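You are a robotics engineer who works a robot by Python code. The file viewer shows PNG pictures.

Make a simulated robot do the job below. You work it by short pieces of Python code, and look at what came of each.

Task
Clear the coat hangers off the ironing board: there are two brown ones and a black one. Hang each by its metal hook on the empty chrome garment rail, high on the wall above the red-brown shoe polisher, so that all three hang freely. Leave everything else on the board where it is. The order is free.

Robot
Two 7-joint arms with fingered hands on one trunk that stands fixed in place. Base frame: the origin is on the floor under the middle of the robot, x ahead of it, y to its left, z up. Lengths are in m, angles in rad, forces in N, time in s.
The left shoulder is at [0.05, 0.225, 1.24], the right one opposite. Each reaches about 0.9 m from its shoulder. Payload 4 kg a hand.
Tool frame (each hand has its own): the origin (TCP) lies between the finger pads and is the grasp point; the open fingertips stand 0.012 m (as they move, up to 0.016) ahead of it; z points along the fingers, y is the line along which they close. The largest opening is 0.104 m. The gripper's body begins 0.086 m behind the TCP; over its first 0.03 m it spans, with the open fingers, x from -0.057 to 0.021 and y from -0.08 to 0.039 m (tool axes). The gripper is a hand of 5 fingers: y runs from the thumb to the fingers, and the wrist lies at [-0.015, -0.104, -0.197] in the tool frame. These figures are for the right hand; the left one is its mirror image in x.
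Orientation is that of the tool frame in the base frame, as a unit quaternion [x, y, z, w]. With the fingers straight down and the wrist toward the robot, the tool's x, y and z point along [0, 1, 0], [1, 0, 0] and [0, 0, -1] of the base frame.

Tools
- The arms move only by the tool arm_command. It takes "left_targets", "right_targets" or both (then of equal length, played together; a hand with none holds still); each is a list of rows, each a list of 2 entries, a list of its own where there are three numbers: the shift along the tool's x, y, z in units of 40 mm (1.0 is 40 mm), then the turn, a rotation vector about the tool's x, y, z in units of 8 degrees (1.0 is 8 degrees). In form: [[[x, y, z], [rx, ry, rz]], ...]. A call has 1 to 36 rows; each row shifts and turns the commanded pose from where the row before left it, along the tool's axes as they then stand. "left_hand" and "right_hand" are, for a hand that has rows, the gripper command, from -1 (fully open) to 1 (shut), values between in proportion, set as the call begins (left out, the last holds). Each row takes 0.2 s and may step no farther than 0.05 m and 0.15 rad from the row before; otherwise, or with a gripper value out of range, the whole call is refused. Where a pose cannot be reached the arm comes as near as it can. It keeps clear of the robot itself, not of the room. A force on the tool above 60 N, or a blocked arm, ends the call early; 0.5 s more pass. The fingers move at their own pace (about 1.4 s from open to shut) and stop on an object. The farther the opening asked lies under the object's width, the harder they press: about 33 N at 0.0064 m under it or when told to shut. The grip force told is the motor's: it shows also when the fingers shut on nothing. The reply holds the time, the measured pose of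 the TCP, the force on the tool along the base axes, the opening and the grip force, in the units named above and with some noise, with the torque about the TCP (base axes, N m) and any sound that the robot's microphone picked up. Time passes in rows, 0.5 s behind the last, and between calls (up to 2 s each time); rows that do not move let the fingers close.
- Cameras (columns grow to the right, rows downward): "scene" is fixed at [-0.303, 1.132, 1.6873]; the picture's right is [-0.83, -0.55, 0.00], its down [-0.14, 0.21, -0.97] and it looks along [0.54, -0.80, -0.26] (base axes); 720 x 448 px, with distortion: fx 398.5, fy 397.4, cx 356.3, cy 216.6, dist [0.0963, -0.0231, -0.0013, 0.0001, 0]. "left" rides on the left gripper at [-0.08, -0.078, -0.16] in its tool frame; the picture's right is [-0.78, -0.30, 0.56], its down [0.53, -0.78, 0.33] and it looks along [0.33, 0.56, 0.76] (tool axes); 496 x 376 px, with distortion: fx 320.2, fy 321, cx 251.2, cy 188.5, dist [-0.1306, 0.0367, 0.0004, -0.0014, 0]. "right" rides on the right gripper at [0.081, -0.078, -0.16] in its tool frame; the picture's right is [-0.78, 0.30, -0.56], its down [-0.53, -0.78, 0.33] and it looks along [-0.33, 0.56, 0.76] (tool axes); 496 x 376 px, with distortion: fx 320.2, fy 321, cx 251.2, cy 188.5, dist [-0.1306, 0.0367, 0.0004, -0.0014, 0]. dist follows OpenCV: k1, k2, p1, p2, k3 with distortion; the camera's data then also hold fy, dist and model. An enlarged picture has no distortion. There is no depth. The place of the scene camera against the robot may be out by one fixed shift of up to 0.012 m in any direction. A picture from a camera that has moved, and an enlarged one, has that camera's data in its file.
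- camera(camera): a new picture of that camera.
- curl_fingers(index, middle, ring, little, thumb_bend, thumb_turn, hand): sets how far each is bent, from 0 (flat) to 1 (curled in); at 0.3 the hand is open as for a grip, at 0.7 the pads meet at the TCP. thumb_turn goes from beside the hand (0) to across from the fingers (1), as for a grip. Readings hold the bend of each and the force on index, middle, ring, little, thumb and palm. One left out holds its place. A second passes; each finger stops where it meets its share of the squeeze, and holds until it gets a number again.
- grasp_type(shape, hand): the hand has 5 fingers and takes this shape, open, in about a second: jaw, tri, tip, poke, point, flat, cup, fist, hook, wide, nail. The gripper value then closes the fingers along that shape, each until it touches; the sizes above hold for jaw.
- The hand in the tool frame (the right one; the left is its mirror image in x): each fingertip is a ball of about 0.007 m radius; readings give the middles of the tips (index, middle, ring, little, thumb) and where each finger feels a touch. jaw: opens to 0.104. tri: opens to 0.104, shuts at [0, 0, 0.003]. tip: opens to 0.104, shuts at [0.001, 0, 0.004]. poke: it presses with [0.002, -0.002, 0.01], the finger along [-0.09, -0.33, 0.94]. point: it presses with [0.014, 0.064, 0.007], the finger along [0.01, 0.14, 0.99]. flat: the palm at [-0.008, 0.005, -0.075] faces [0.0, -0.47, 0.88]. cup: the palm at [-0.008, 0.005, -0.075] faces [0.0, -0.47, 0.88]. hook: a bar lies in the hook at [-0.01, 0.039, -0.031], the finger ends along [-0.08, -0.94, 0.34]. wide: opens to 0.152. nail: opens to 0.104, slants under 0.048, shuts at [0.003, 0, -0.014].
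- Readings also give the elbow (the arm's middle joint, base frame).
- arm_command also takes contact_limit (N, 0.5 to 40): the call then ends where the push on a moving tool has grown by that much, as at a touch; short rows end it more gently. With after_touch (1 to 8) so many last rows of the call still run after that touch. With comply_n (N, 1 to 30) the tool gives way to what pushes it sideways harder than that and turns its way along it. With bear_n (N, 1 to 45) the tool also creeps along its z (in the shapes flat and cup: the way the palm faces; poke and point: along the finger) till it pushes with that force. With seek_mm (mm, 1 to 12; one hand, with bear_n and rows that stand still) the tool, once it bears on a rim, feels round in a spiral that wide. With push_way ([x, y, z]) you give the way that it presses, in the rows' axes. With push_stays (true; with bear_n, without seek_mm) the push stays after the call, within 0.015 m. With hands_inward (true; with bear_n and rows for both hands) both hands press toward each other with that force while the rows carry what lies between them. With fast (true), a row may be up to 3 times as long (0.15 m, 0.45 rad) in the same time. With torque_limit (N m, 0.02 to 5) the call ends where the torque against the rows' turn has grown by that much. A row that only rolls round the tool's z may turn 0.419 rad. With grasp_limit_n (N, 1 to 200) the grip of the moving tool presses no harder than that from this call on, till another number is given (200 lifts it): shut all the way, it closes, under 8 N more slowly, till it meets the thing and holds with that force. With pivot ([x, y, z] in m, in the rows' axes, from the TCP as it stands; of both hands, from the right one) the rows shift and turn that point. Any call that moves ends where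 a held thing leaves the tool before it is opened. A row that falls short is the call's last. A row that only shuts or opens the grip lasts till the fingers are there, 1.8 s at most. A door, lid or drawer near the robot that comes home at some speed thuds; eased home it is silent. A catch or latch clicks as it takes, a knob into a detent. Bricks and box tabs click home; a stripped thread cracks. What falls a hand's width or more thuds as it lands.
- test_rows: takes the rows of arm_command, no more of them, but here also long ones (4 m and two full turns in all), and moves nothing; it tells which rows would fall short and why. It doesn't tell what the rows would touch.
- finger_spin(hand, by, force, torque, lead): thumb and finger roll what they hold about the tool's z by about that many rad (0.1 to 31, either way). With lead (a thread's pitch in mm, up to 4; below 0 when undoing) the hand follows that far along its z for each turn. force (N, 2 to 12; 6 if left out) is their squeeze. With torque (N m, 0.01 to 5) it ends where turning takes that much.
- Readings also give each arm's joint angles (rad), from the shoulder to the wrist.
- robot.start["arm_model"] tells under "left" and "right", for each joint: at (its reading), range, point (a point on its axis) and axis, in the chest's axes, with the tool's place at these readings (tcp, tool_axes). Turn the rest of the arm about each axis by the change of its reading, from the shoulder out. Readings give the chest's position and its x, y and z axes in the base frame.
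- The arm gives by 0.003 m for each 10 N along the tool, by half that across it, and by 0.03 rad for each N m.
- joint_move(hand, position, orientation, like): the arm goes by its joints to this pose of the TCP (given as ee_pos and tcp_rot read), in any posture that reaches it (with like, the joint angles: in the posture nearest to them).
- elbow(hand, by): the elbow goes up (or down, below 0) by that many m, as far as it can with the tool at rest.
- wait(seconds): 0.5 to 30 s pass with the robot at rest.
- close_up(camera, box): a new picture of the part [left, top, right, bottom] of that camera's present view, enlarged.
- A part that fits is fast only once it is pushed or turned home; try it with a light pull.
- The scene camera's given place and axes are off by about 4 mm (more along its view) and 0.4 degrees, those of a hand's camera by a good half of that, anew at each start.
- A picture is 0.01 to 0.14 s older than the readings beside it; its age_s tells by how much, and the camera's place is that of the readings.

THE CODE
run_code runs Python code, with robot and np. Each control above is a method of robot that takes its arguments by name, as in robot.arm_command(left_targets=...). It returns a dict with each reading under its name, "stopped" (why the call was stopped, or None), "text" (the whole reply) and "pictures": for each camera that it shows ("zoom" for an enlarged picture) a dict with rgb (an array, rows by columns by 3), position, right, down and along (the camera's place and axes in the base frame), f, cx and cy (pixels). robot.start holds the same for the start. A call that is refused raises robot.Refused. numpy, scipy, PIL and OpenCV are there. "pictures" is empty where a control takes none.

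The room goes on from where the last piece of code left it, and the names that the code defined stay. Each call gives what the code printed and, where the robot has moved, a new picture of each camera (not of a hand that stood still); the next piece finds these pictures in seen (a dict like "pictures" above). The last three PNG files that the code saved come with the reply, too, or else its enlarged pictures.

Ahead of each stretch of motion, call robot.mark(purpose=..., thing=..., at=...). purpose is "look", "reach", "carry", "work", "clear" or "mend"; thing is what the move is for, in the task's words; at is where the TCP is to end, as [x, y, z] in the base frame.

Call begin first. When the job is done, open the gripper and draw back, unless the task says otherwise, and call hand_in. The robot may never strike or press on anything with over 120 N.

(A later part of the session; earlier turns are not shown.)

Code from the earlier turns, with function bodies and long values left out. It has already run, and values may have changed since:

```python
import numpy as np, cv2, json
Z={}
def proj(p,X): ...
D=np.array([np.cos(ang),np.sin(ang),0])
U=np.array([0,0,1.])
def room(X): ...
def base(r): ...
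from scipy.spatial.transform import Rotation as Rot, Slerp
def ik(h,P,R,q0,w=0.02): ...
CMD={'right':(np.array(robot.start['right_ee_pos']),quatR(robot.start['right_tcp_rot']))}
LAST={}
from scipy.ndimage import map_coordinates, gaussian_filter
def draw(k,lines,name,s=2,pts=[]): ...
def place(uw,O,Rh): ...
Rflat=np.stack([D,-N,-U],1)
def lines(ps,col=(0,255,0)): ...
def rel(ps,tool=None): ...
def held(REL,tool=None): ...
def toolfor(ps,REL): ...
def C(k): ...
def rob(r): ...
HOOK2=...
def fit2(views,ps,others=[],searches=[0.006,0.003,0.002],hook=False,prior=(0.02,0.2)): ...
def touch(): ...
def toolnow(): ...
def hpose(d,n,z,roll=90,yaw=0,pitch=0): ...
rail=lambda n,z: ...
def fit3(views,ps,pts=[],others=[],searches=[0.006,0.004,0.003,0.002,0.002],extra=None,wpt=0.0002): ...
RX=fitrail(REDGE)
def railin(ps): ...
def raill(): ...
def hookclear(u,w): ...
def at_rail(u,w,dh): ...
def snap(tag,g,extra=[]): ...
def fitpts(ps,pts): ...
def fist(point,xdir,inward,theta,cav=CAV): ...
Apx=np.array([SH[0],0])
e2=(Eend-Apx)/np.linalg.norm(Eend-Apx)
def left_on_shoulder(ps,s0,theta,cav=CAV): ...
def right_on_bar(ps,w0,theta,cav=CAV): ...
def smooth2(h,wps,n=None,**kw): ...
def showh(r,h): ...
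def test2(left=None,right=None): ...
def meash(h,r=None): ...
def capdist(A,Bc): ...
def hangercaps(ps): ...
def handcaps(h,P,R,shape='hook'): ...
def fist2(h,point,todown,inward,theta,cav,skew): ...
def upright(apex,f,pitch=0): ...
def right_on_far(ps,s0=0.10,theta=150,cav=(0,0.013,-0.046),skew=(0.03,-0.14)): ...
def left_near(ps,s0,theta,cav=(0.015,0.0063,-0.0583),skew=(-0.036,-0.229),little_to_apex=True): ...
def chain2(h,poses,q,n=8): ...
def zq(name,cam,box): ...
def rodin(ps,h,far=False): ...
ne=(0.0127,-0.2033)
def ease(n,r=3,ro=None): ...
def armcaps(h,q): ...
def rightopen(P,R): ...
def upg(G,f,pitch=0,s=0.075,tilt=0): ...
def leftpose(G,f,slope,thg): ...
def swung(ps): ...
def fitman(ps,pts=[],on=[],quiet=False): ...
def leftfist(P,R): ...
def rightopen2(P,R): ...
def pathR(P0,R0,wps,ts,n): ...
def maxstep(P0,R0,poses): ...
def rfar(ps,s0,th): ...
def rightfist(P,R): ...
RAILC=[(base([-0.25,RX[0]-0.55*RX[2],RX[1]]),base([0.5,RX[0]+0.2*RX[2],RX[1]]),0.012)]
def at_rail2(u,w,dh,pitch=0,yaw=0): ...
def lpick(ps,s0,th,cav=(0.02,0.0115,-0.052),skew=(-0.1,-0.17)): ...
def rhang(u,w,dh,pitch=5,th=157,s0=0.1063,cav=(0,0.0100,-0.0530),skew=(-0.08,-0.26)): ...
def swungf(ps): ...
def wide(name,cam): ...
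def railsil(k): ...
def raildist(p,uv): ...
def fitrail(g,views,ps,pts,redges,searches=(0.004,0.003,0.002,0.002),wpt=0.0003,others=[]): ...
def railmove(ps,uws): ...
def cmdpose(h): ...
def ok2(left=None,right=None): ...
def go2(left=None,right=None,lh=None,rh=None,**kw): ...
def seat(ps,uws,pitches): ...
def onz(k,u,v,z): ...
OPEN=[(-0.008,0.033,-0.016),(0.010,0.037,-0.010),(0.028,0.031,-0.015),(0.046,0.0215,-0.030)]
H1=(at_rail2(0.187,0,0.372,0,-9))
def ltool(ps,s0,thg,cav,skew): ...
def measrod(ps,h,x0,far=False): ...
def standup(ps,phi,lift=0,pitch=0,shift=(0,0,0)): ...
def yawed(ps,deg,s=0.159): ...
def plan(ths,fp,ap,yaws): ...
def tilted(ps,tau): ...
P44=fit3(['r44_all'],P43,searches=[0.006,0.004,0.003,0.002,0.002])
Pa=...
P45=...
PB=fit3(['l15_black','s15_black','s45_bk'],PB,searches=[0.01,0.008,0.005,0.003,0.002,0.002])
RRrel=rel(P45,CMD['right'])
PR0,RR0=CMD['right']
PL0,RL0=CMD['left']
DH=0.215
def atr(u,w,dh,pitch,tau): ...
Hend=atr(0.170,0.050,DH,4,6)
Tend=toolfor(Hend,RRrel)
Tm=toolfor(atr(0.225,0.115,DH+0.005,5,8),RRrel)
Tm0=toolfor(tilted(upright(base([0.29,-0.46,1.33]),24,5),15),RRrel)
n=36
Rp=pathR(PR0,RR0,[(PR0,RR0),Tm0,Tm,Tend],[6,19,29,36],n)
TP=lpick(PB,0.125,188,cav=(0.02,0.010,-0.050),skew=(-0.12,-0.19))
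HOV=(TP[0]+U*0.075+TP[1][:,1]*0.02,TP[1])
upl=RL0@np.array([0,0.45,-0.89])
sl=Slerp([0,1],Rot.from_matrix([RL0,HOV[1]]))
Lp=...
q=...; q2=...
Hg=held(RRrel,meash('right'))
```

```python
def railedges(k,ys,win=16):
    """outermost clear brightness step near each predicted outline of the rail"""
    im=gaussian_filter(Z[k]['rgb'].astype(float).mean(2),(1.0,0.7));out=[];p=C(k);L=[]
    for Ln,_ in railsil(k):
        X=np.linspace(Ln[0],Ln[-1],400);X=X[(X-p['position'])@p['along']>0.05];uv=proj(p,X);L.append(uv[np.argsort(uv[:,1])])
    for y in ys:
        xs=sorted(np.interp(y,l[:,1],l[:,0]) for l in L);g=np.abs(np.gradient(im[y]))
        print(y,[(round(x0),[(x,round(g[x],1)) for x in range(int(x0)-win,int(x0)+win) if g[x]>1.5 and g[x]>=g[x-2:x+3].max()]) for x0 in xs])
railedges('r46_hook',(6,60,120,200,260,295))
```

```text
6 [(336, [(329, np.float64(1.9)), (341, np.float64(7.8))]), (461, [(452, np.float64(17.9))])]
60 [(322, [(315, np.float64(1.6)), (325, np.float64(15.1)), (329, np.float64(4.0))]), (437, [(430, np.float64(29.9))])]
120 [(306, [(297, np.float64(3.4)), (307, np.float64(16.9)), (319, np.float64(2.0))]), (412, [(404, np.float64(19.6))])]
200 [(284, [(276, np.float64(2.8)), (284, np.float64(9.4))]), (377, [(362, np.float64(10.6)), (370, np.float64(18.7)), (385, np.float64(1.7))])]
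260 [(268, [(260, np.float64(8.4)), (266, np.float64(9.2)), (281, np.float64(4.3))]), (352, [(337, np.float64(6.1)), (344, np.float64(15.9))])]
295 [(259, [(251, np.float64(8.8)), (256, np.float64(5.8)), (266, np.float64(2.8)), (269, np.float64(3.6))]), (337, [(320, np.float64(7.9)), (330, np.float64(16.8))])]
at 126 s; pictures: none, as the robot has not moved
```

```python
re={'r46_hook':[(329,6),(315,60),(297,120),(276,200),(260,260),(251,295),(452,6),(430,60),(404,120),(370,200),(344,260),(330,295)]}
hp=[('r46_hook',1,136,116),('r46_hook',2,61,42),('r46_hook',6,233,68),('r46_hook',5,229,31),('s46_all',4,388,54)]
Pa=fitman(Hg,[(k,HOOK2[i],u,v) for k,i,u,v in hp]+[('r46_hook',Apx,118,272),('s46_all',ne,402,420)],[('r46_all','far',230,157),('r46_all','near',10,128),('r46_all','bar',330,357)])
P46=fitrail('r46',['r46_all','s46_all','r46_hook'],Pa,hp,re,others=[H1])
for k in ('s46_all','r46_hook','r46_all'): draw(k,lines(P46)+railsil(k),k+'_d.png',s=1.5)
rodin(P46,'right',True)
```

```text
[ 0.1 -0.2 -0.4 -0.  -0.2 -0.6 -0.3 -0.6 -0.7 -0.5  0.4 -0.8  0.4 -0.6 -0.1 -1.2  0.4] [ 0.1992 -0.622   1.5043] [0.0841 0.1157 0.9897] [-0.0242 -0.9927  0.1181]
cam corr [ 1.2  6.2 -3.1  1.4  0.7 -1.7] sil mm [('r46_all', 100, 0.46), ('s46_all', 166, 0.73), ('r46_hook', 19, 0.16)] rail mm [[-0.1, -0.2, 0.3, 0.3, 0.3, 0.2, 0.0, 0.2, 0.1, 0.1, 0.0, 0.3]]
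pts mm [[0.1, 0.3], [-0.3, 0.2], [0.0, -0.1], [0.1, -0.2], [-0.1, -0.1]]
O [ 0.2008 -0.6203  1.5029] u [0.0696 0.0942 0.9931] w [-0.0224 -0.9951  0.096 ] rail in hanger [0.1723 0.0479]
  x 0.03 s 0.072 [ 0.0101 -0.0536]
  x 0.006 s 0.097 [ 0.0097 -0.0601]
  x -0.011 s 0.114 [ 0.0094 -0.0647]
  x -0.028 s 0.132 [ 0.009  -0.0694]
  x -0.046 s 0.151 [ 0.0087 -0.0743]
  theta hanger -174.7 dir [-0.965 -0.017 -0.263] gravity in tool [-0.32 -0.95  0.  ]
at 126 s; pictures: s46_all_d.png, r46_hook_d.png, r46_all_d.png
```

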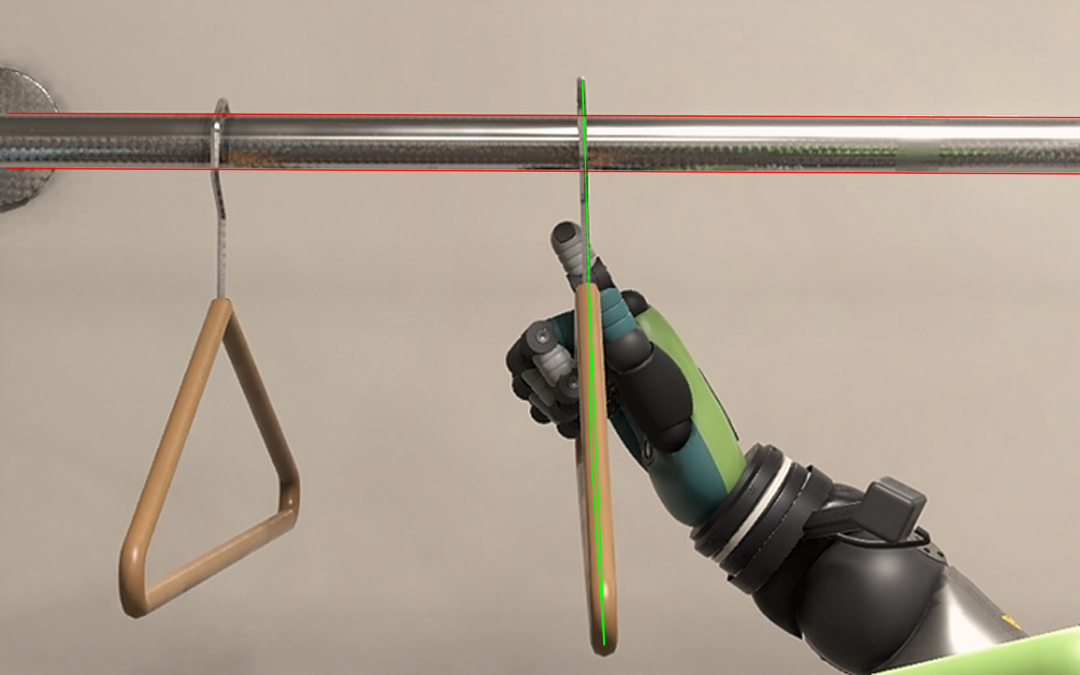

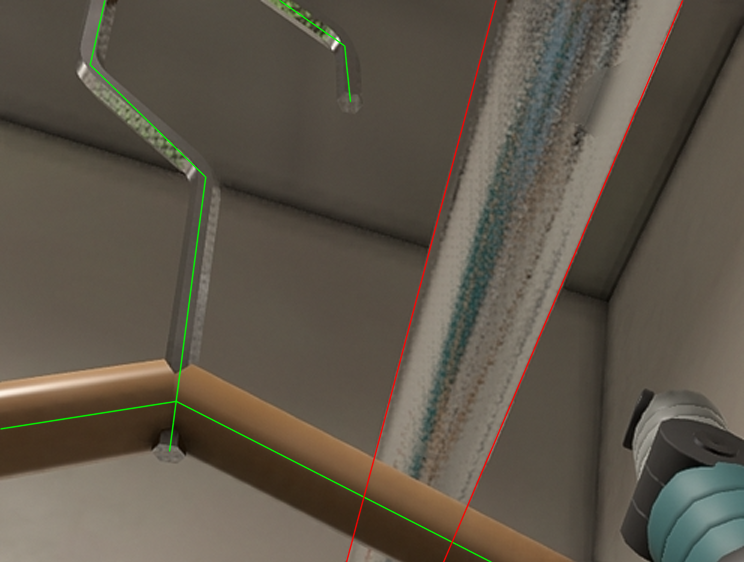

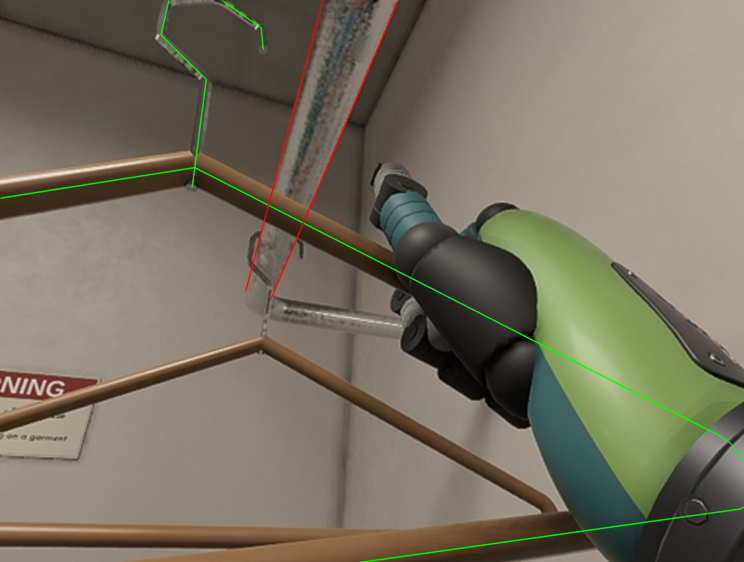

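```python
path=[(0.169,0.045),(0.163,0.0385),(0.158,0.031),(0.1565,0.024),(0.158,0.0185),(0.161,0.0148),(0.1642,0.0116),(0.1675,0.0084),(0.171,0.0053),(0.175,0.0024),(0.179,0.0008),(0.183,0.0002),(0.186,0),(0.1875,0)]
pit=[0]*9+[0.7,1.9,3.2,4.3,4.8]
print([hookclear(*uw).min() for uw in path])
Rp=seat(P46,path,pit)
robot.mark(purpose='carry',thing='brown hanger 2: hook onto the garment rail',at=Rp[-1][0].tolist())
r=go2(right=Rp,contact_limit=4)
zq('r47_all','right',[0,0,496,376]);zq('s47_all','scene',[345,98,457,168]);zq('r47_hook','right',[20,0,220,150])
```

```text
[np.float64(13.7), np.float64(10.9), np.float64(9.8), np.float64(8.6), np.float64(5.1), np.float64(2.5), np.float64(1.4), np.float64(1.4), np.float64(1.6), np.float64(2.3), np.float64(4.0), np.float64(3.1), np.float64(0.7), np.float64(-0.6)]
left t 129.7 stopped None tcp(room) [0.7595 0.2291 0.9701] F [0.3 0.3 0.8] tq [-0.02 -0.01  0.01] gap 0.0399 grip 0.1 lag [ 0.9 -1.3  0.2] 0.4
  q [1.827, 1.417, -2.135, 1.684, -2.368, 0.853, -1.611] elbow [0.1207, 0.5653, 1.2481] bend [0.59, 0.53, 0.58, 0.68, 0.79, 0.13] ff [0.1, 0.0, 0.1, 0.0, 0.1, 0.1]
  tips [[-0.0073, 0.0335, -0.0161], [0.0103, 0.0359, -0.0106], [0.0275, 0.0308, -0.0163], [0.0457, 0.0207, -0.0307], [-0.0495, 0.0479, -0.0418]]
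   []
right t 129.7 stopped None tcp(room) [ 0.2631 -0.7285  1.5555] F [ 0.  -0.4  1.6] tq [ 0.    0.02 -0.03] gap 0.0001 grip 20.3 lag [0.1 0.3 0.2] 0.6
  q [1.953, 1.339, -1.386, 1.216, 0.119, 0.49, 2.155] elbow [0.1396, -0.5644, 1.2814] bend [1.0, 1.0, 1.0, 1.0, 0.8, 0.13] ff [2.9, 0.7, 3.3, 2.9, 0.5, 1.4]
  tips [[0.008, -0.0012, -0.065], [-0.0093, -0.0037, -0.0682], [-0.0271, -0.0049, -0.0753], [-0.0436, -0.0036, -0.0668], [0.0397, 0.0532, -0.0431]]
   ['right_touch: [[0.0069, 0.0028, -0.0604], [-0.0105, 0.0025, -0.0658], [-0.0275, 0.0116, -0.0636], [-0.0439, 0.0011, -0.069], [0.0301, 0.0117, -0.0568]]']
at 130 s; pictures: scene, right, r47_all.png, s47_all.png, r47_hook.png
```

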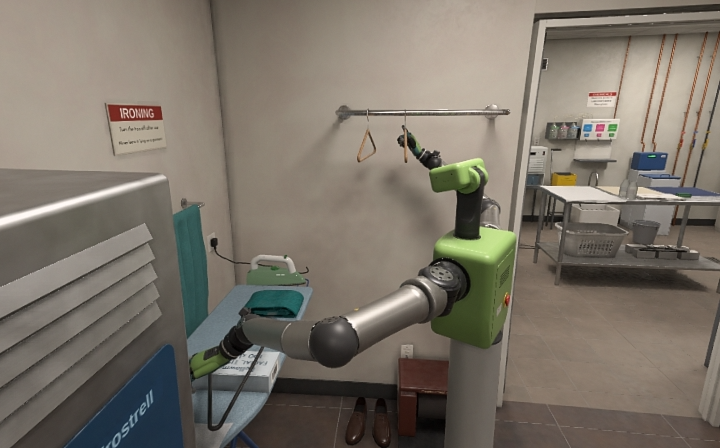

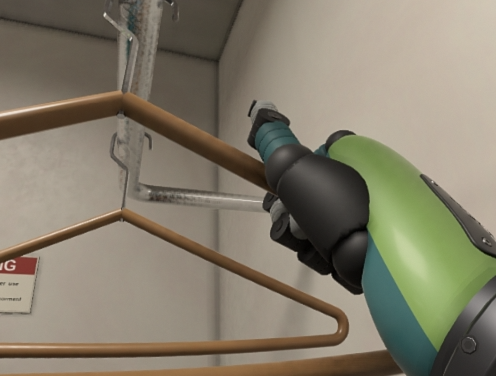

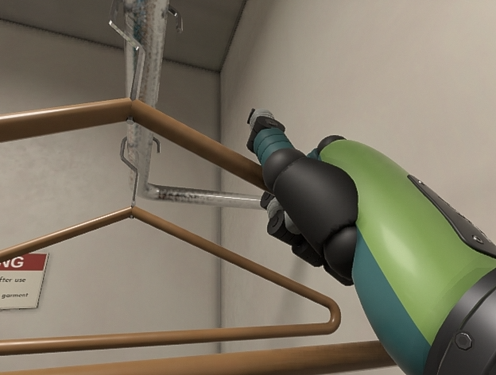

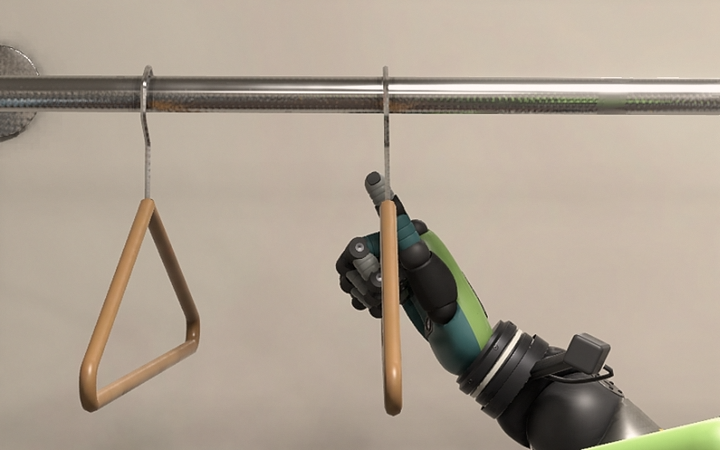

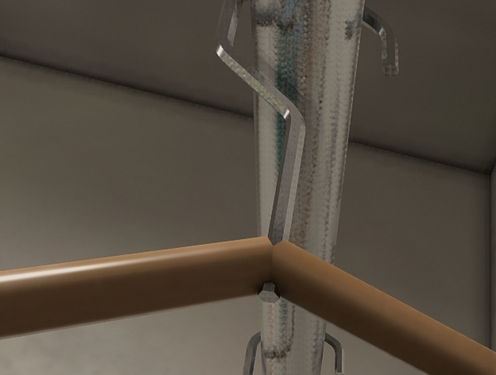

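```python
zq('l47_all','left',[0,0,496,376])
PB2=fit3(['l47_all'],PB,searches=[0.005,0.003,0.002,0.002]);draw('l47_all',lines(PB2),'a.png',s=2)
PR0,RR0=CMD['right'];PL0,RL0=CMD['left']
H2=at_rail2(0.187,0,0.213)
TP=lpick(PB2,0.125,188,cav=(0.02,0.0095,-0.050),skew=(-0.10,-0.19))
outw=TP[1][:,1]-U*TP[1][2,1];outw/=np.linalg.norm(outw)
n=13
Lp=pathR(PL0,RL0,[(TP[0]+outw*0.011+U*0.03,TP[1]),(TP[0]+outw*0.007+U*0.003,TP[1]),TP],[5,10,13],n)
upv=RR0@np.array([0,1,-0.05])
Rp=pathR(PR0,RR0,[(PR0,RR0),(PR0+upv*0.014-D*0.012,RR0),(PR0+upv*0.016-D*0.10,RR0)],[4,7,13],n)
print([capdist(hangercaps(PB2),handcaps('left',*p))[0] for p in Lp]);print([capdist(hangercaps(H2),handcaps('right',*p))[0] for p in Rp],[capdist(RAILC,handcaps('right',*p))[0] for p in Rp])
P,R=TP;f=lambda x:room(P+R@np.array(x)).round(3).tolist()
print([f(x) for x in OPEN],'thumb',f((-0.05,0.048,-0.042)),'meas-cmd',room(meash('left')[0]-PL0))
test2(Lp,Rp)
```

```text
med mm [('l47_all', 94, 0.19)] pts mm []
O [0.6768 0.1362 0.9345] u [ 0.9999  0.0157 -0.0013] w [ 0.0157 -0.9992 -0.0356]
[49, 42, 32, 24, 19, 17, 17, 16, 11, 9, 8, 7, 7]
[3, 3, 3, 3, 5, 10, 17, 17, 16, 27, 39, 50, 55] [64, 64, 64, 64, 62, 61, 61, 65, 71, 67, 62, 60, 61]
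[[0.773, 0.229, 0.912], [0.773, 0.247, 0.905], [0.76, 0.263, 0.906], [0.743, 0.278, 0.917]] thumb [0.796, 0.197, 0.946] meas-cmd [ 0.0009 -0.0013  0.0002]
['every row is in reach']
at 130 s; pictures: scene, l47_all.png, a.png
```

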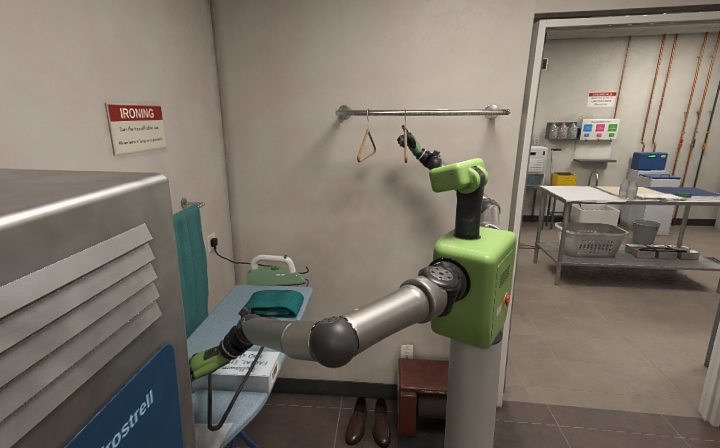

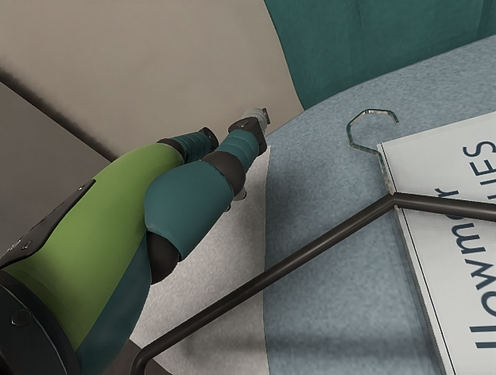

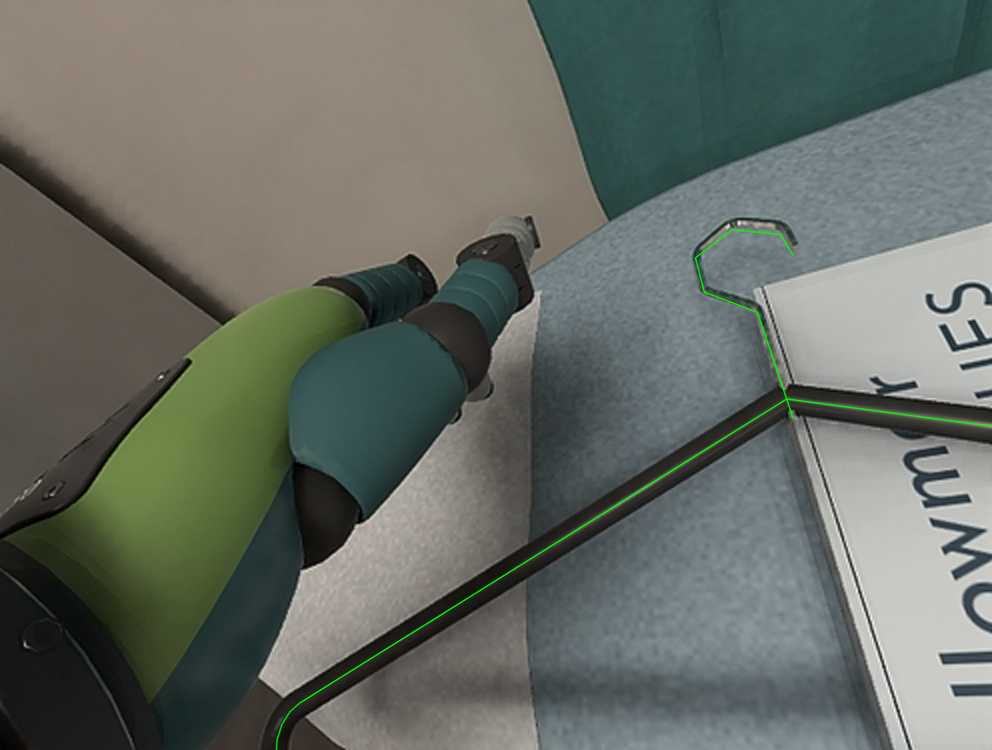

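```python
PB3=fit3(['l47_all','l15_black','s45_bk'],PB,searches=[0.005,0.003,0.002,0.002]);draw('l47_all',lines(PB3),'a.png',s=2)
for p in (PB,PB2,PB3):print(room(place((Apx+0.11*e2)[None],*p)[0]))
TP=lpick(PB3,0.125,188,cav=(0.02,0.0105,-0.050),skew=(-0.10,-0.19))
Lp=pathR(PL0,RL0,[(TP[0]+outw*0.011+U*0.03,TP[1]),(TP[0]+outw*0.007+U*0.003,TP[1]),TP],[5,10,13],n)
print([[capdist(hangercaps(q_),handcaps('left',*p))[0] for p in Lp] for q_ in (PB,PB2,PB3)])
```

```text
med mm [('l47_all', 94, 0.39), ('l15_black', 218, 0.3), ('s45_bk', 294, 0.2)] pts mm []
O [0.6732 0.139  0.9398] u [ 1.     -0.0015 -0.0017] w [-0.0015 -1.      0.0022]
[0.7411 0.2389 0.939 ]
[0.7429 0.2374 0.938 ]
[0.741  0.2391 0.9394]
[[49, 42, 31, 22, 17, 16, 16, 16, 12, 9, 8, 8, 7], [49, 41, 32, 23, 18, 16, 16, 17, 14, 11, 10, 9, 8], [49, 42, 31, 22, 17, 16, 16, 16, 11, 9, 8, 8, 7]]
at 130 s; pictures: a.png
```

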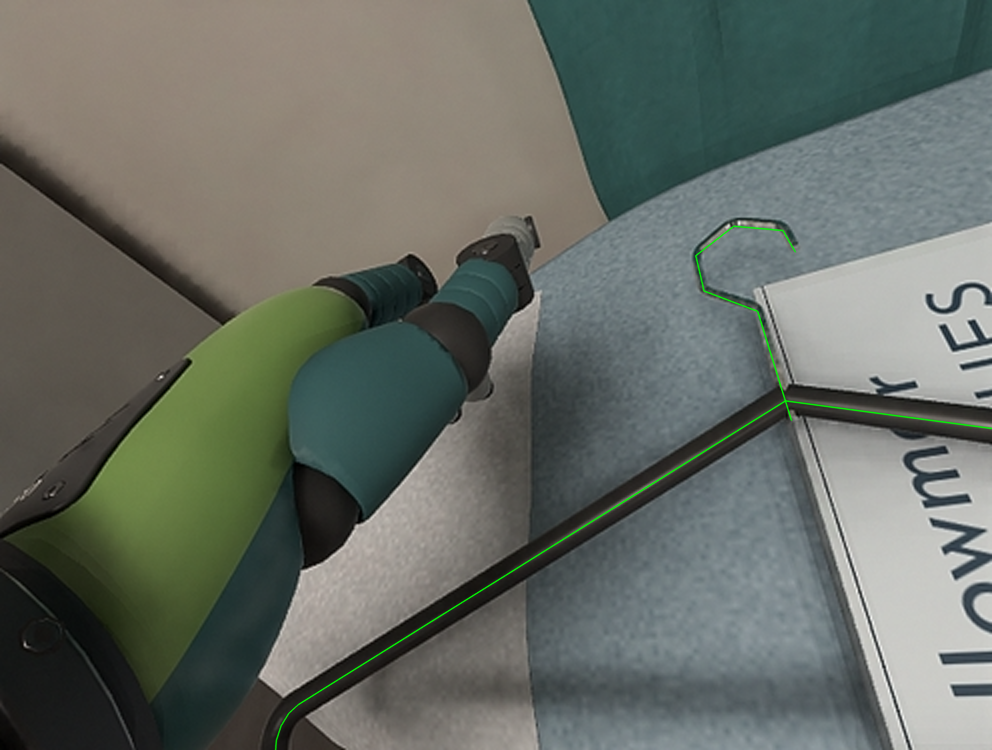

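```python
TP=lpick(PB3,0.125,188,cav=(0.02,0.012,-0.0515),skew=(-0.10,-0.19))
Lp=pathR(PL0,RL0,[(TP[0]+outw*0.012+U*0.03,TP[1]),(TP[0]+outw*0.008+U*0.003,TP[1]),TP],[5,10,13],n)
print([capdist(hangercaps(PB3),handcaps('left',*p))[0] for p in Lp])
robot.mark(purpose='clear',thing='brown hanger 2: let go on the rail (left hand reaches for the black hanger)',at=Rp[-1][0].tolist())
r=go2(left=Lp,right=Rp,rh=-1.0)
zq('l48_all','left',[0,0,496,376]);zq('s48_all','scene',[345,98,457,168])
PB4=fit3(['l48_all'],PB3,searches=[0.005,0.003,0.002,0.002]);draw('l48_all',lines(PB3),'a.png',s=2);rodin(PB4,'left');rodin(PB3,'left')
```

```text
[49, 41, 30, 21, 17, 15, 16, 14, 10, 7, 6, 6, 5]
left t 132.6 stopped None tcp(room) [0.7374 0.2218 0.8912] F [ 0.1 -0.5 -0.5] tq [-0.01 -0.03 -0.01] gap 0.0399 grip 0.2 lag [-1.4 -2.   0.2] 0.1
  q [1.634, 1.356, -2.161, 1.682, -2.594, 0.794, -1.306] elbow [0.1427, 0.5657, 1.2362] bend [0.59, 0.53, 0.58, 0.68, 0.79, 0.13] ff [0.1, 0.1, 0.0, 0.0, 0.0, 0.0]
  tips [[-0.0073, 0.0335, -0.0161], [0.0103, 0.0359, -0.0106], [0.0275, 0.0308, -0.0163], [0.0457, 0.0207, -0.0307], [-0.0495, 0.0479, -0.0418]]
   []
right t 132.6 stopped None tcp(room) [ 0.1641 -0.7342  1.5696] F [-1.1  0.1  1.1] tq [0.   0.01 0.  ] gap 0.0399 grip 0.1 lag [ 0.7  1.1 -0.3] 0.5
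  q [2.094, 1.491, -1.401, 1.237, -0.096, 0.616, 2.41] elbow [0.0894, -0.573, 1.2673] bend [0.59, 0.53, 0.58, 0.67, 0.73, 0.13] ff [0.1, 0.0, 0.0, 0.0, 0.1, 0.0]
  tips [[0.0082, 0.0328, -0.0166], [-0.0096, 0.0367, -0.0096], [-0.0275, 0.0309, -0.0147], [-0.0461, 0.0206, -0.0295], [0.049, 0.0488, -0.0405]]
   []
med mm [('l48_all', 130, 0.21)] pts mm []
O [0.6728 0.1384 0.9371] u [ 0.9996 -0.0064  0.0273] w [-0.0069 -0.9998  0.0185]
  x -0.03 s 0.075 [ 0.0164 -0.0407]
  x -0.006 s 0.099 [ 0.0141 -0.0446]
  x 0.011 s 0.116 [ 0.0124 -0.0473]
  x 0.028 s 0.134 [ 0.0107 -0.0501]
  x 0.046 s 0.152 [ 0.009 -0.053]
  theta hanger -170.6 dir [ 0.983 -0.096 -0.159] gravity in tool [ 0.17 -0.13  0.98]
  x -0.03 s 0.074 [ 0.017 -0.042]
  x -0.006 s 0.098 [ 0.0146 -0.0466]
  x 0.011 s 0.116 [ 0.0129 -0.0498]
  x 0.028 s 0.133 [ 0.0112 -0.053 ]
  x 0.046 s 0.152 [ 0.0094 -0.0564]
  theta hanger -168.9 dir [ 0.978 -0.098 -0.186] gravity in tool [ 0.17 -0.13  0.98]
at 133 s; pictures: scene, right, left, l48_all.png, s48_all.png, a.png
```

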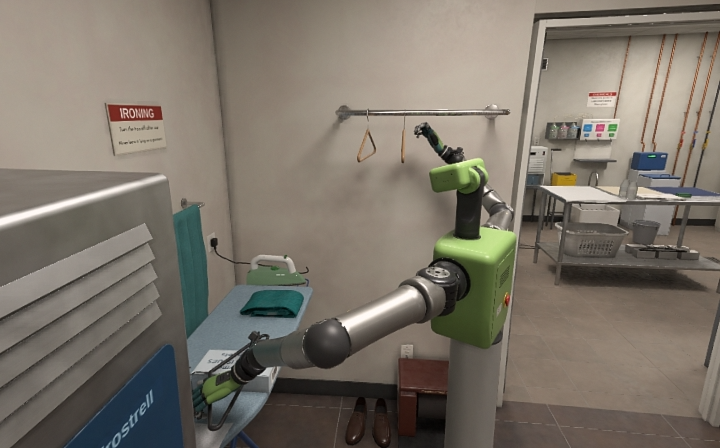

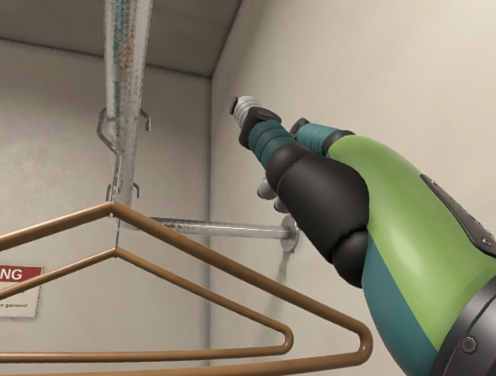

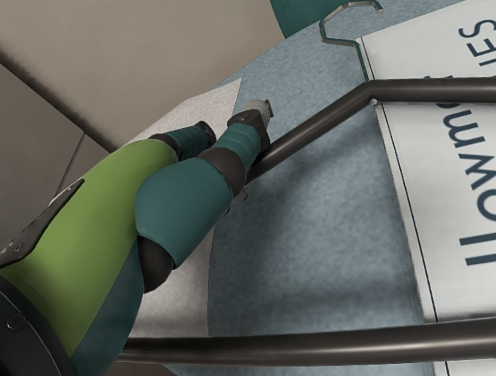

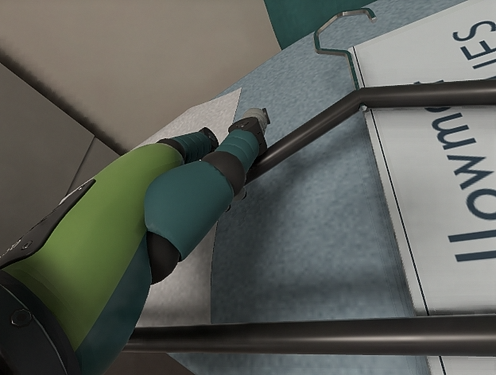

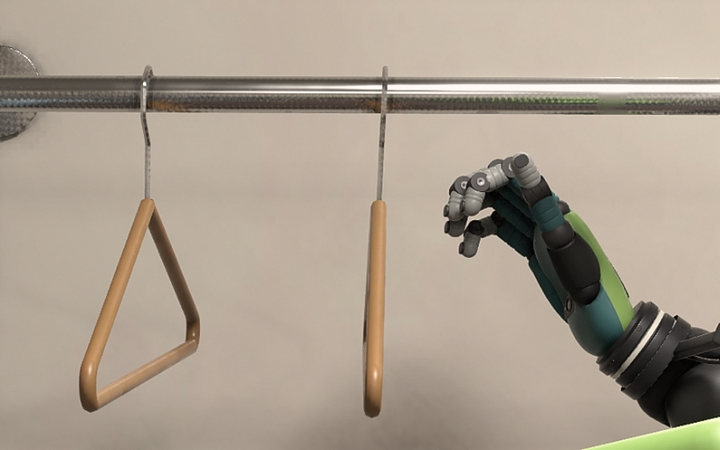

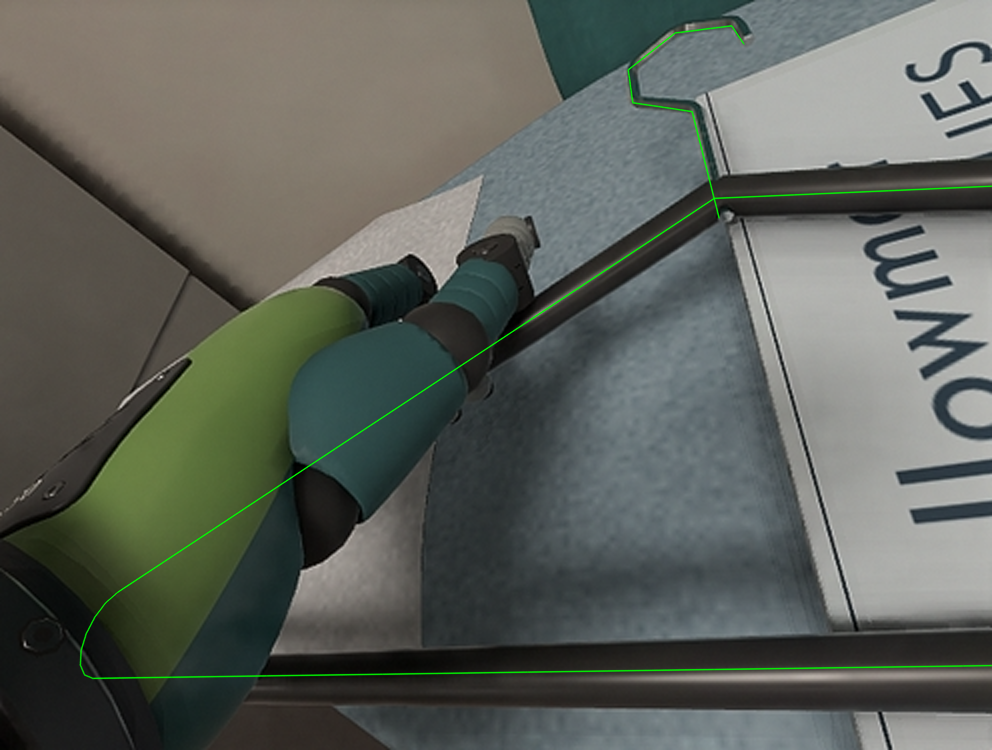

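```python
H2=at_rail2(0.187,0,0.218)
PRES=tilted(upright((0.595,-0.08,1.22),15,2),10)
TG=rfar(PRES,0.106,165);upv=TG[1]@np.array([0,0.94,-0.34]);Wt=(TG[0]+upv*0.07,TG[1])
PR0,RR0=CMD['right'];PL0,RL0=CMD['left']
sl=Slerp([0,1],Rot.from_matrix([RR0,Wt[1]]))
Rp=smooth2('right',[(base([0.175,-0.68,1.42]),sl(0.25).as_matrix()),(base([0.31,-0.57,1.29]),sl(0.65).as_matrix()),Wt],v=0.042,ramp=2,rampout=3);n=len(Rp)
q2=np.array(LAST['r']['right_joint angles']);o=[]
for p in Rp:
    q2=ik('right',*p,q2)[0];o.append(capdist(hangercaps(H2)+hangercaps(H1),handcaps('right',*p)+armcaps('right',q2))[0])
print(n,o,q2.round(2),maxstep(PR0,RR0,Rp));assert min(o)>35
robot.mark(purpose='reach',thing='black hanger',at=PL0.tolist())
r=go2(left=[CMD['left']]*n,right=Rp,lh=1.0,grasp_limit_n=20)
zq('l49_all','left',[0,0,496,376]);zq('s49_bk','scene',[175,325,295,440])
PB5=fit3(['l49_all','s49_bk'],PB3,searches=[0.01,0.008,0.005,0.003,0.002,0.002]);draw('l49_all',lines(PB5),'a.png',s=2);draw('s49_bk',lines(PB5),'b.png',s=1.5);rodin(PB5,'left')
```

```text
17 [52, 45, 48, 42, 42, 54, 62, 74, 97, 124, 152, 153, 161, 172, 184, 194, 199] [ 1.58  1.03 -1.74  1.96  2.51  0.75 -0.62] (np.float64(0.042), np.float64(0.032))
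left t 136.8 stopped None tcp(room) [0.7377 0.2216 0.8911] F [ 0.3  0.5 -0.2] tq [ 0.01 -0.02  0.01] gap 0.0 grip 19.8 lag [-1.1 -2.2  0.1] 0.2
  q [1.632, 1.354, -2.161, 1.681, -2.594, 0.796, -1.306] elbow [0.1422, 0.5627, 1.2337] bend [1.0, 1.0, 1.0, 0.97, 0.82, 0.13] ff [3.5, 1.4, 0.6, 3.5, 0.0, 0.1]
  tips [[-0.0082, 0.003, -0.0593], [0.0097, -0.0003, -0.0597], [0.0276, -0.0001, -0.0631], [0.0443, -0.0035, -0.0643], [-0.0399, 0.0527, -0.0439]]
   ['left_touch: [[-0.0108, 0.0192, -0.0511], [0.0112, 0.0056, -0.0573], [0.028, 0.0042, -0.0596], [0.0468, 0.014, -0.0642], -]']
right t 136.8 stopped None tcp(room) [ 0.4955 -0.4672  1.2149] F [ 0.6 -0.2  0.1] tq [ 0.01  0.03 -0.02] gap 0.0399 grip 0.1 lag [ 1.4  2.1 -1.6] 0.4
  q [1.862, 0.967, -2.107, 1.958, 2.485, 0.864, -0.424] elbow [0.2564, -0.504, 1.2918] bend [0.59, 0.53, 0.58, 0.67, 0.73, 0.13] ff [0.1, 0.0, 0.1, 0.0, 0.0, 0.1]
  tips [[0.0082, 0.0328, -0.0166], [-0.0096, 0.0367, -0.0096], [-0.0275, 0.0309, -0.0147], [-0.0461, 0.0206, -0.0295], [0.049, 0.0488, -0.0405]]
   []
med mm [('l49_all', 117, 0.57), ('s49_bk', 208, 0.52)] pts mm []
O [0.6675 0.139  0.9421] u [ 0.9998 -0.0171  0.0127] w [-0.0169 -0.9997 -0.0202]
  x -0.03 s 0.075 [ 0.0128 -0.0477]
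  x -0.006 s 0.099 [ 0.0109 -0.0526]
  x 0.011 s 0.117 [ 0.0095 -0.056 ]
  x 0.028 s 0.134 [ 0.0081 -0.0595]
  x 0.046 s 0.152 [ 0.0066 -0.0631]
  theta hanger -169.6 dir [ 0.977 -0.081 -0.198] gravity in tool [ 0.17 -0.13  0.98]
at 137 s; pictures: scene, right, left, s49_bk.png, a.png, b.png
```

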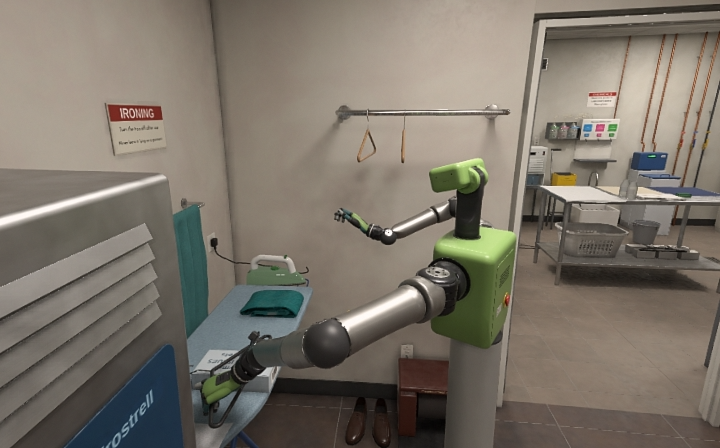

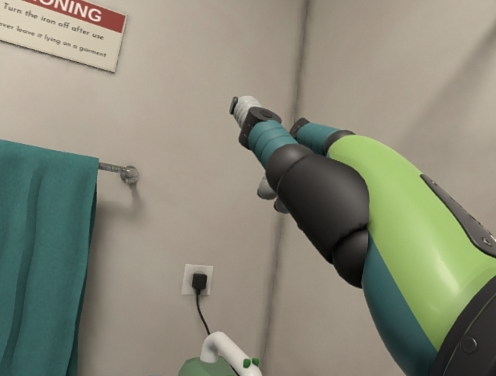

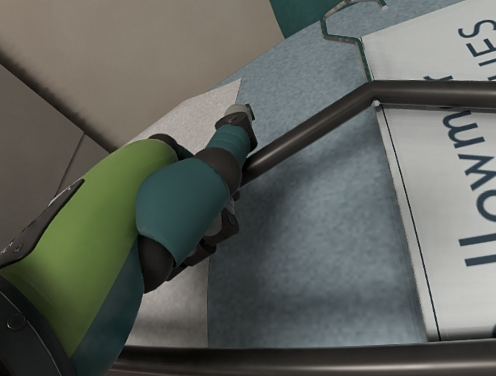

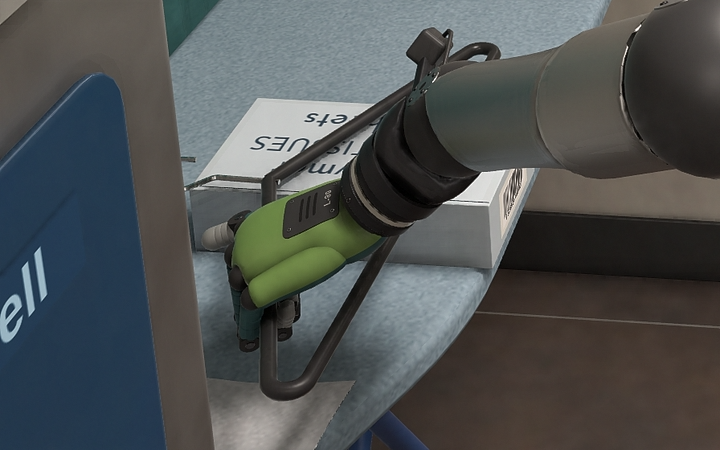

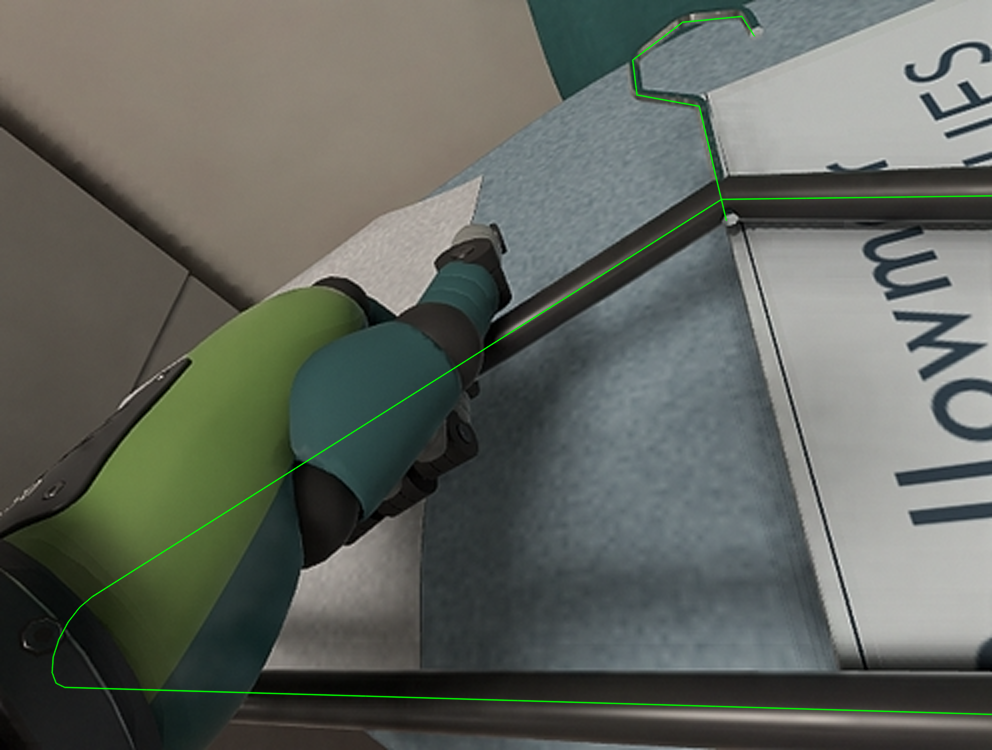

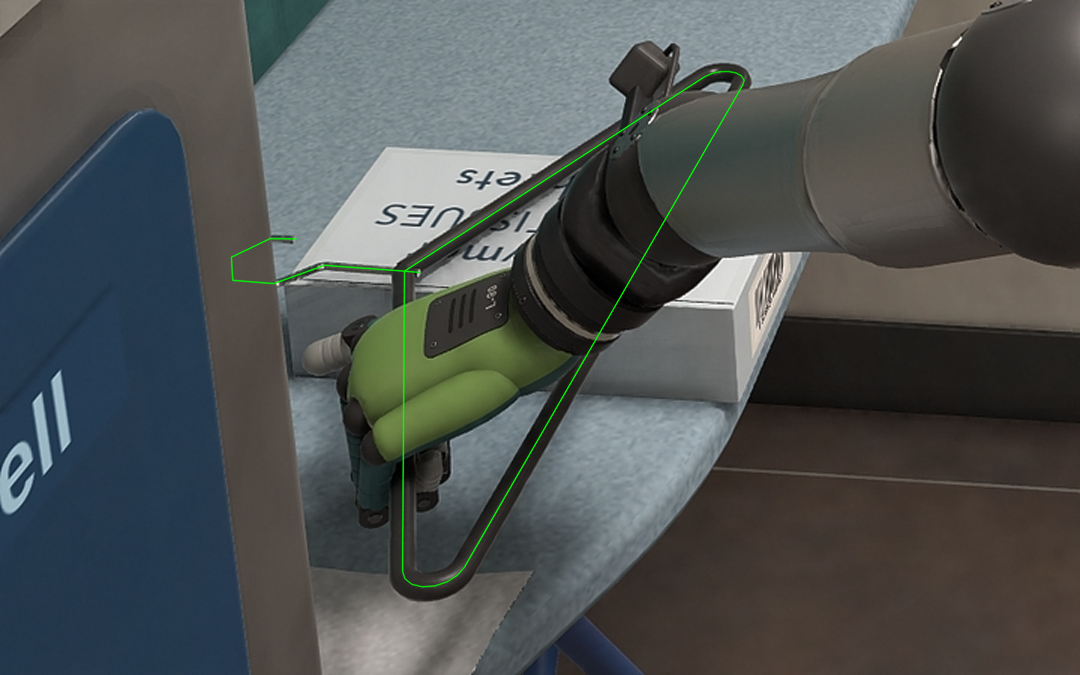

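```python
PL0,RL0=CMD['left']
s0,cav,sk,thg=measrod(PB5,'left',0.02);print(s0,cav,sk,thg)
cav1=(0.02,0.0075,-0.061);sk1=(-0.05,-0.28)
def planB(ths,yaws):
    Hs=[yawed(h,y,s0) for h,y in zip([standup(PB5,20,0.003,1),standup(PB5,45,0.008,2,(0,-0.003,0)),standup(PB5,70,0.022,3,(-0.003,-0.01,0)),standup(PB5,88,0.065,3,(-0.02,-0.04,0))],yaws)]
    Lw=[ltool(h,s0,t,cav1 if i else 0.5*(cav+np.array(cav1)),sk1 if i else 0.5*(sk+np.array(sk1))) for i,(h,t) in enumerate(zip(Hs,ths))]
    return Hs,Lw,pathR(PL0,RL0,Lw,[4,7,10,15],15)
for ths,yaws in (([95,92,90,88],(0,0,0,0)),([93,87,82,82],(0,0,0,0)),([92,85,78,76],(0,0,2,5)),([92,85,78,76],(0,0,-2,-6))):
    Hs,Lw,Lp=planB(ths,yaws);q=np.array(LAST['r']['left_joint angles']);o=[]
    for T in Lw:q,wst,mg,pts=chain2('left',[T],q,4);o.append(q[[2,4,5]].round(2).tolist())
    print(ths,yaws,o,q.round(2),room(pts[3]).round(2),maxstep(PL0,RL0,Lp));test2(Lp)
```

```text
0.125836681772779 [ 0.02    0.0087 -0.0579] [-0.0825 -0.2028] 97.94932751345226
[95, 92, 90, 88] (0, 0, 0, 0) [[-1.65, -2.57, 0.67], [-1.51, -2.42, 0.42], [-1.42, -1.8, 0.23], [-1.39, -1.38, 0.36]] [ 1.11  1.75 -1.39  1.93 -1.38  0.36 -2.42] [0.29 0.5  1.26] (np.float64(0.019), np.float64(0.086))
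['every row is in reach']
[93, 87, 82, 82] (0, 0, 0, 0) [[-1.67, -2.49, 0.66], [-1.53, -2.1, 0.43], [-1.49, -1.32, 0.4], [-1.51, -1.23, 0.53]] [ 1.29  1.72 -1.51  1.87 -1.23  0.53 -2.54] [0.29 0.49 1.25] (np.float64(0.019), np.float64(0.095))
['every row is in reach']
[92, 85, 78, 76] (0, 0, 2, 5) [[-1.67, -2.45, 0.66], [-1.53, -1.98, 0.44], [-1.48, -1.27, 0.48], [-1.45, -1.24, 0.61]] [ 1.25  1.71 -1.45  1.85 -1.24  0.61 -2.44] [0.3  0.49 1.25] (np.float64(0.019), np.float64(0.098))
['every row is in reach']
[92, 85, 78, 76] (0, 0, -2, -6) [[-1.67, -2.45, 0.66], [-1.53, -1.98, 0.44], [-1.51, -1.14, 0.51], [-1.61, -1.03, 0.75]] [ 1.45  1.68 -1.61  1.76 -1.03  0.75 -2.78] [0.3  0.49 1.24] (np.float64(0.019), np.float64(0.11))
['every row is in reach']
at 137 s; pictures: scene
```

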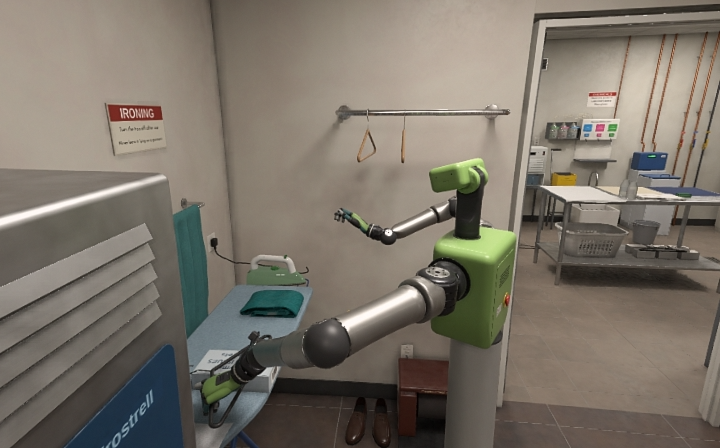

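```python
Hs,Lw,Lp=planB([93,86,80,79],(0,0,0,0))
robot.mark(purpose='carry',thing='black hanger: lift it off the tissue box and over to the right hand',at=Lw[-1][0].tolist())
r=go2(left=Lp)
zq('l50_all','left',[0,0,496,376]);zq('s50_bk','scene',[170,275,330,440])
for k in ('l50_all','s50_bk'): draw(k,lines(Hs[3]),k+'_d.png',s=2)
```

```text
left t 140.3 stopped None tcp(room) [0.6321 0.1613 1.0355] F [-0.5 -0.7 -0.2] tq [ 0.04 -0.01  0.01] gap 0.0 grip 20.2 lag [ 0.5 -0.2  0.9] 0.2
  q [1.848, 1.726, -1.974, 1.845, -1.279, 0.679, -2.524] elbow [0.0191, 0.5717, 1.2229] bend [1.0, 1.0, 1.0, 1.0, 0.82, 0.13] ff [4.5, 0.8, 2.3, 2.6, 0.0, 1.6]
  tips [[-0.0087, -0.0012, -0.0652], [0.0105, -0.0031, -0.0678], [0.0275, -0.0047, -0.0743], [0.0442, -0.0038, -0.0692], [-0.0399, 0.0527, -0.0439]]
   ['left_touch: [[-0.0058, 0.002, -0.0584], [0.0115, 0.0024, -0.064], [0.0268, 0.011, -0.0641], [0.0441, 0.0003, -0.0702], -]']
right t 140.3 stopped None tcp(room) [ 0.4951 -0.4671  1.2149] F [-0.7  0.   0.2] tq [-0.03 -0.02 -0.02] gap 0.0399 grip 0.0 lag [ 1.   2.2 -1.6] 0.4
  q [1.864, 0.967, -2.107, 1.96, 2.485, 0.862, -0.424] elbow [0.2564, -0.504, 1.2918] bend [0.59, 0.53, 0.58, 0.67, 0.73, 0.13] ff [0.1, 0.0, 0.0, 0.0, 0.0, 0.1]
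  tips [[0.0082, 0.0328, -0.0166], [-0.0096, 0.0367, -0.0096], [-0.0275, 0.0309, -0.0147], [-0.0461, 0.0206, -0.0295], [0.049, 0.0488, -0.0405]]
   []
at 140 s; pictures: scene, left, s50_bk.png, l50_all_d.png, s50_bk_d.png
```

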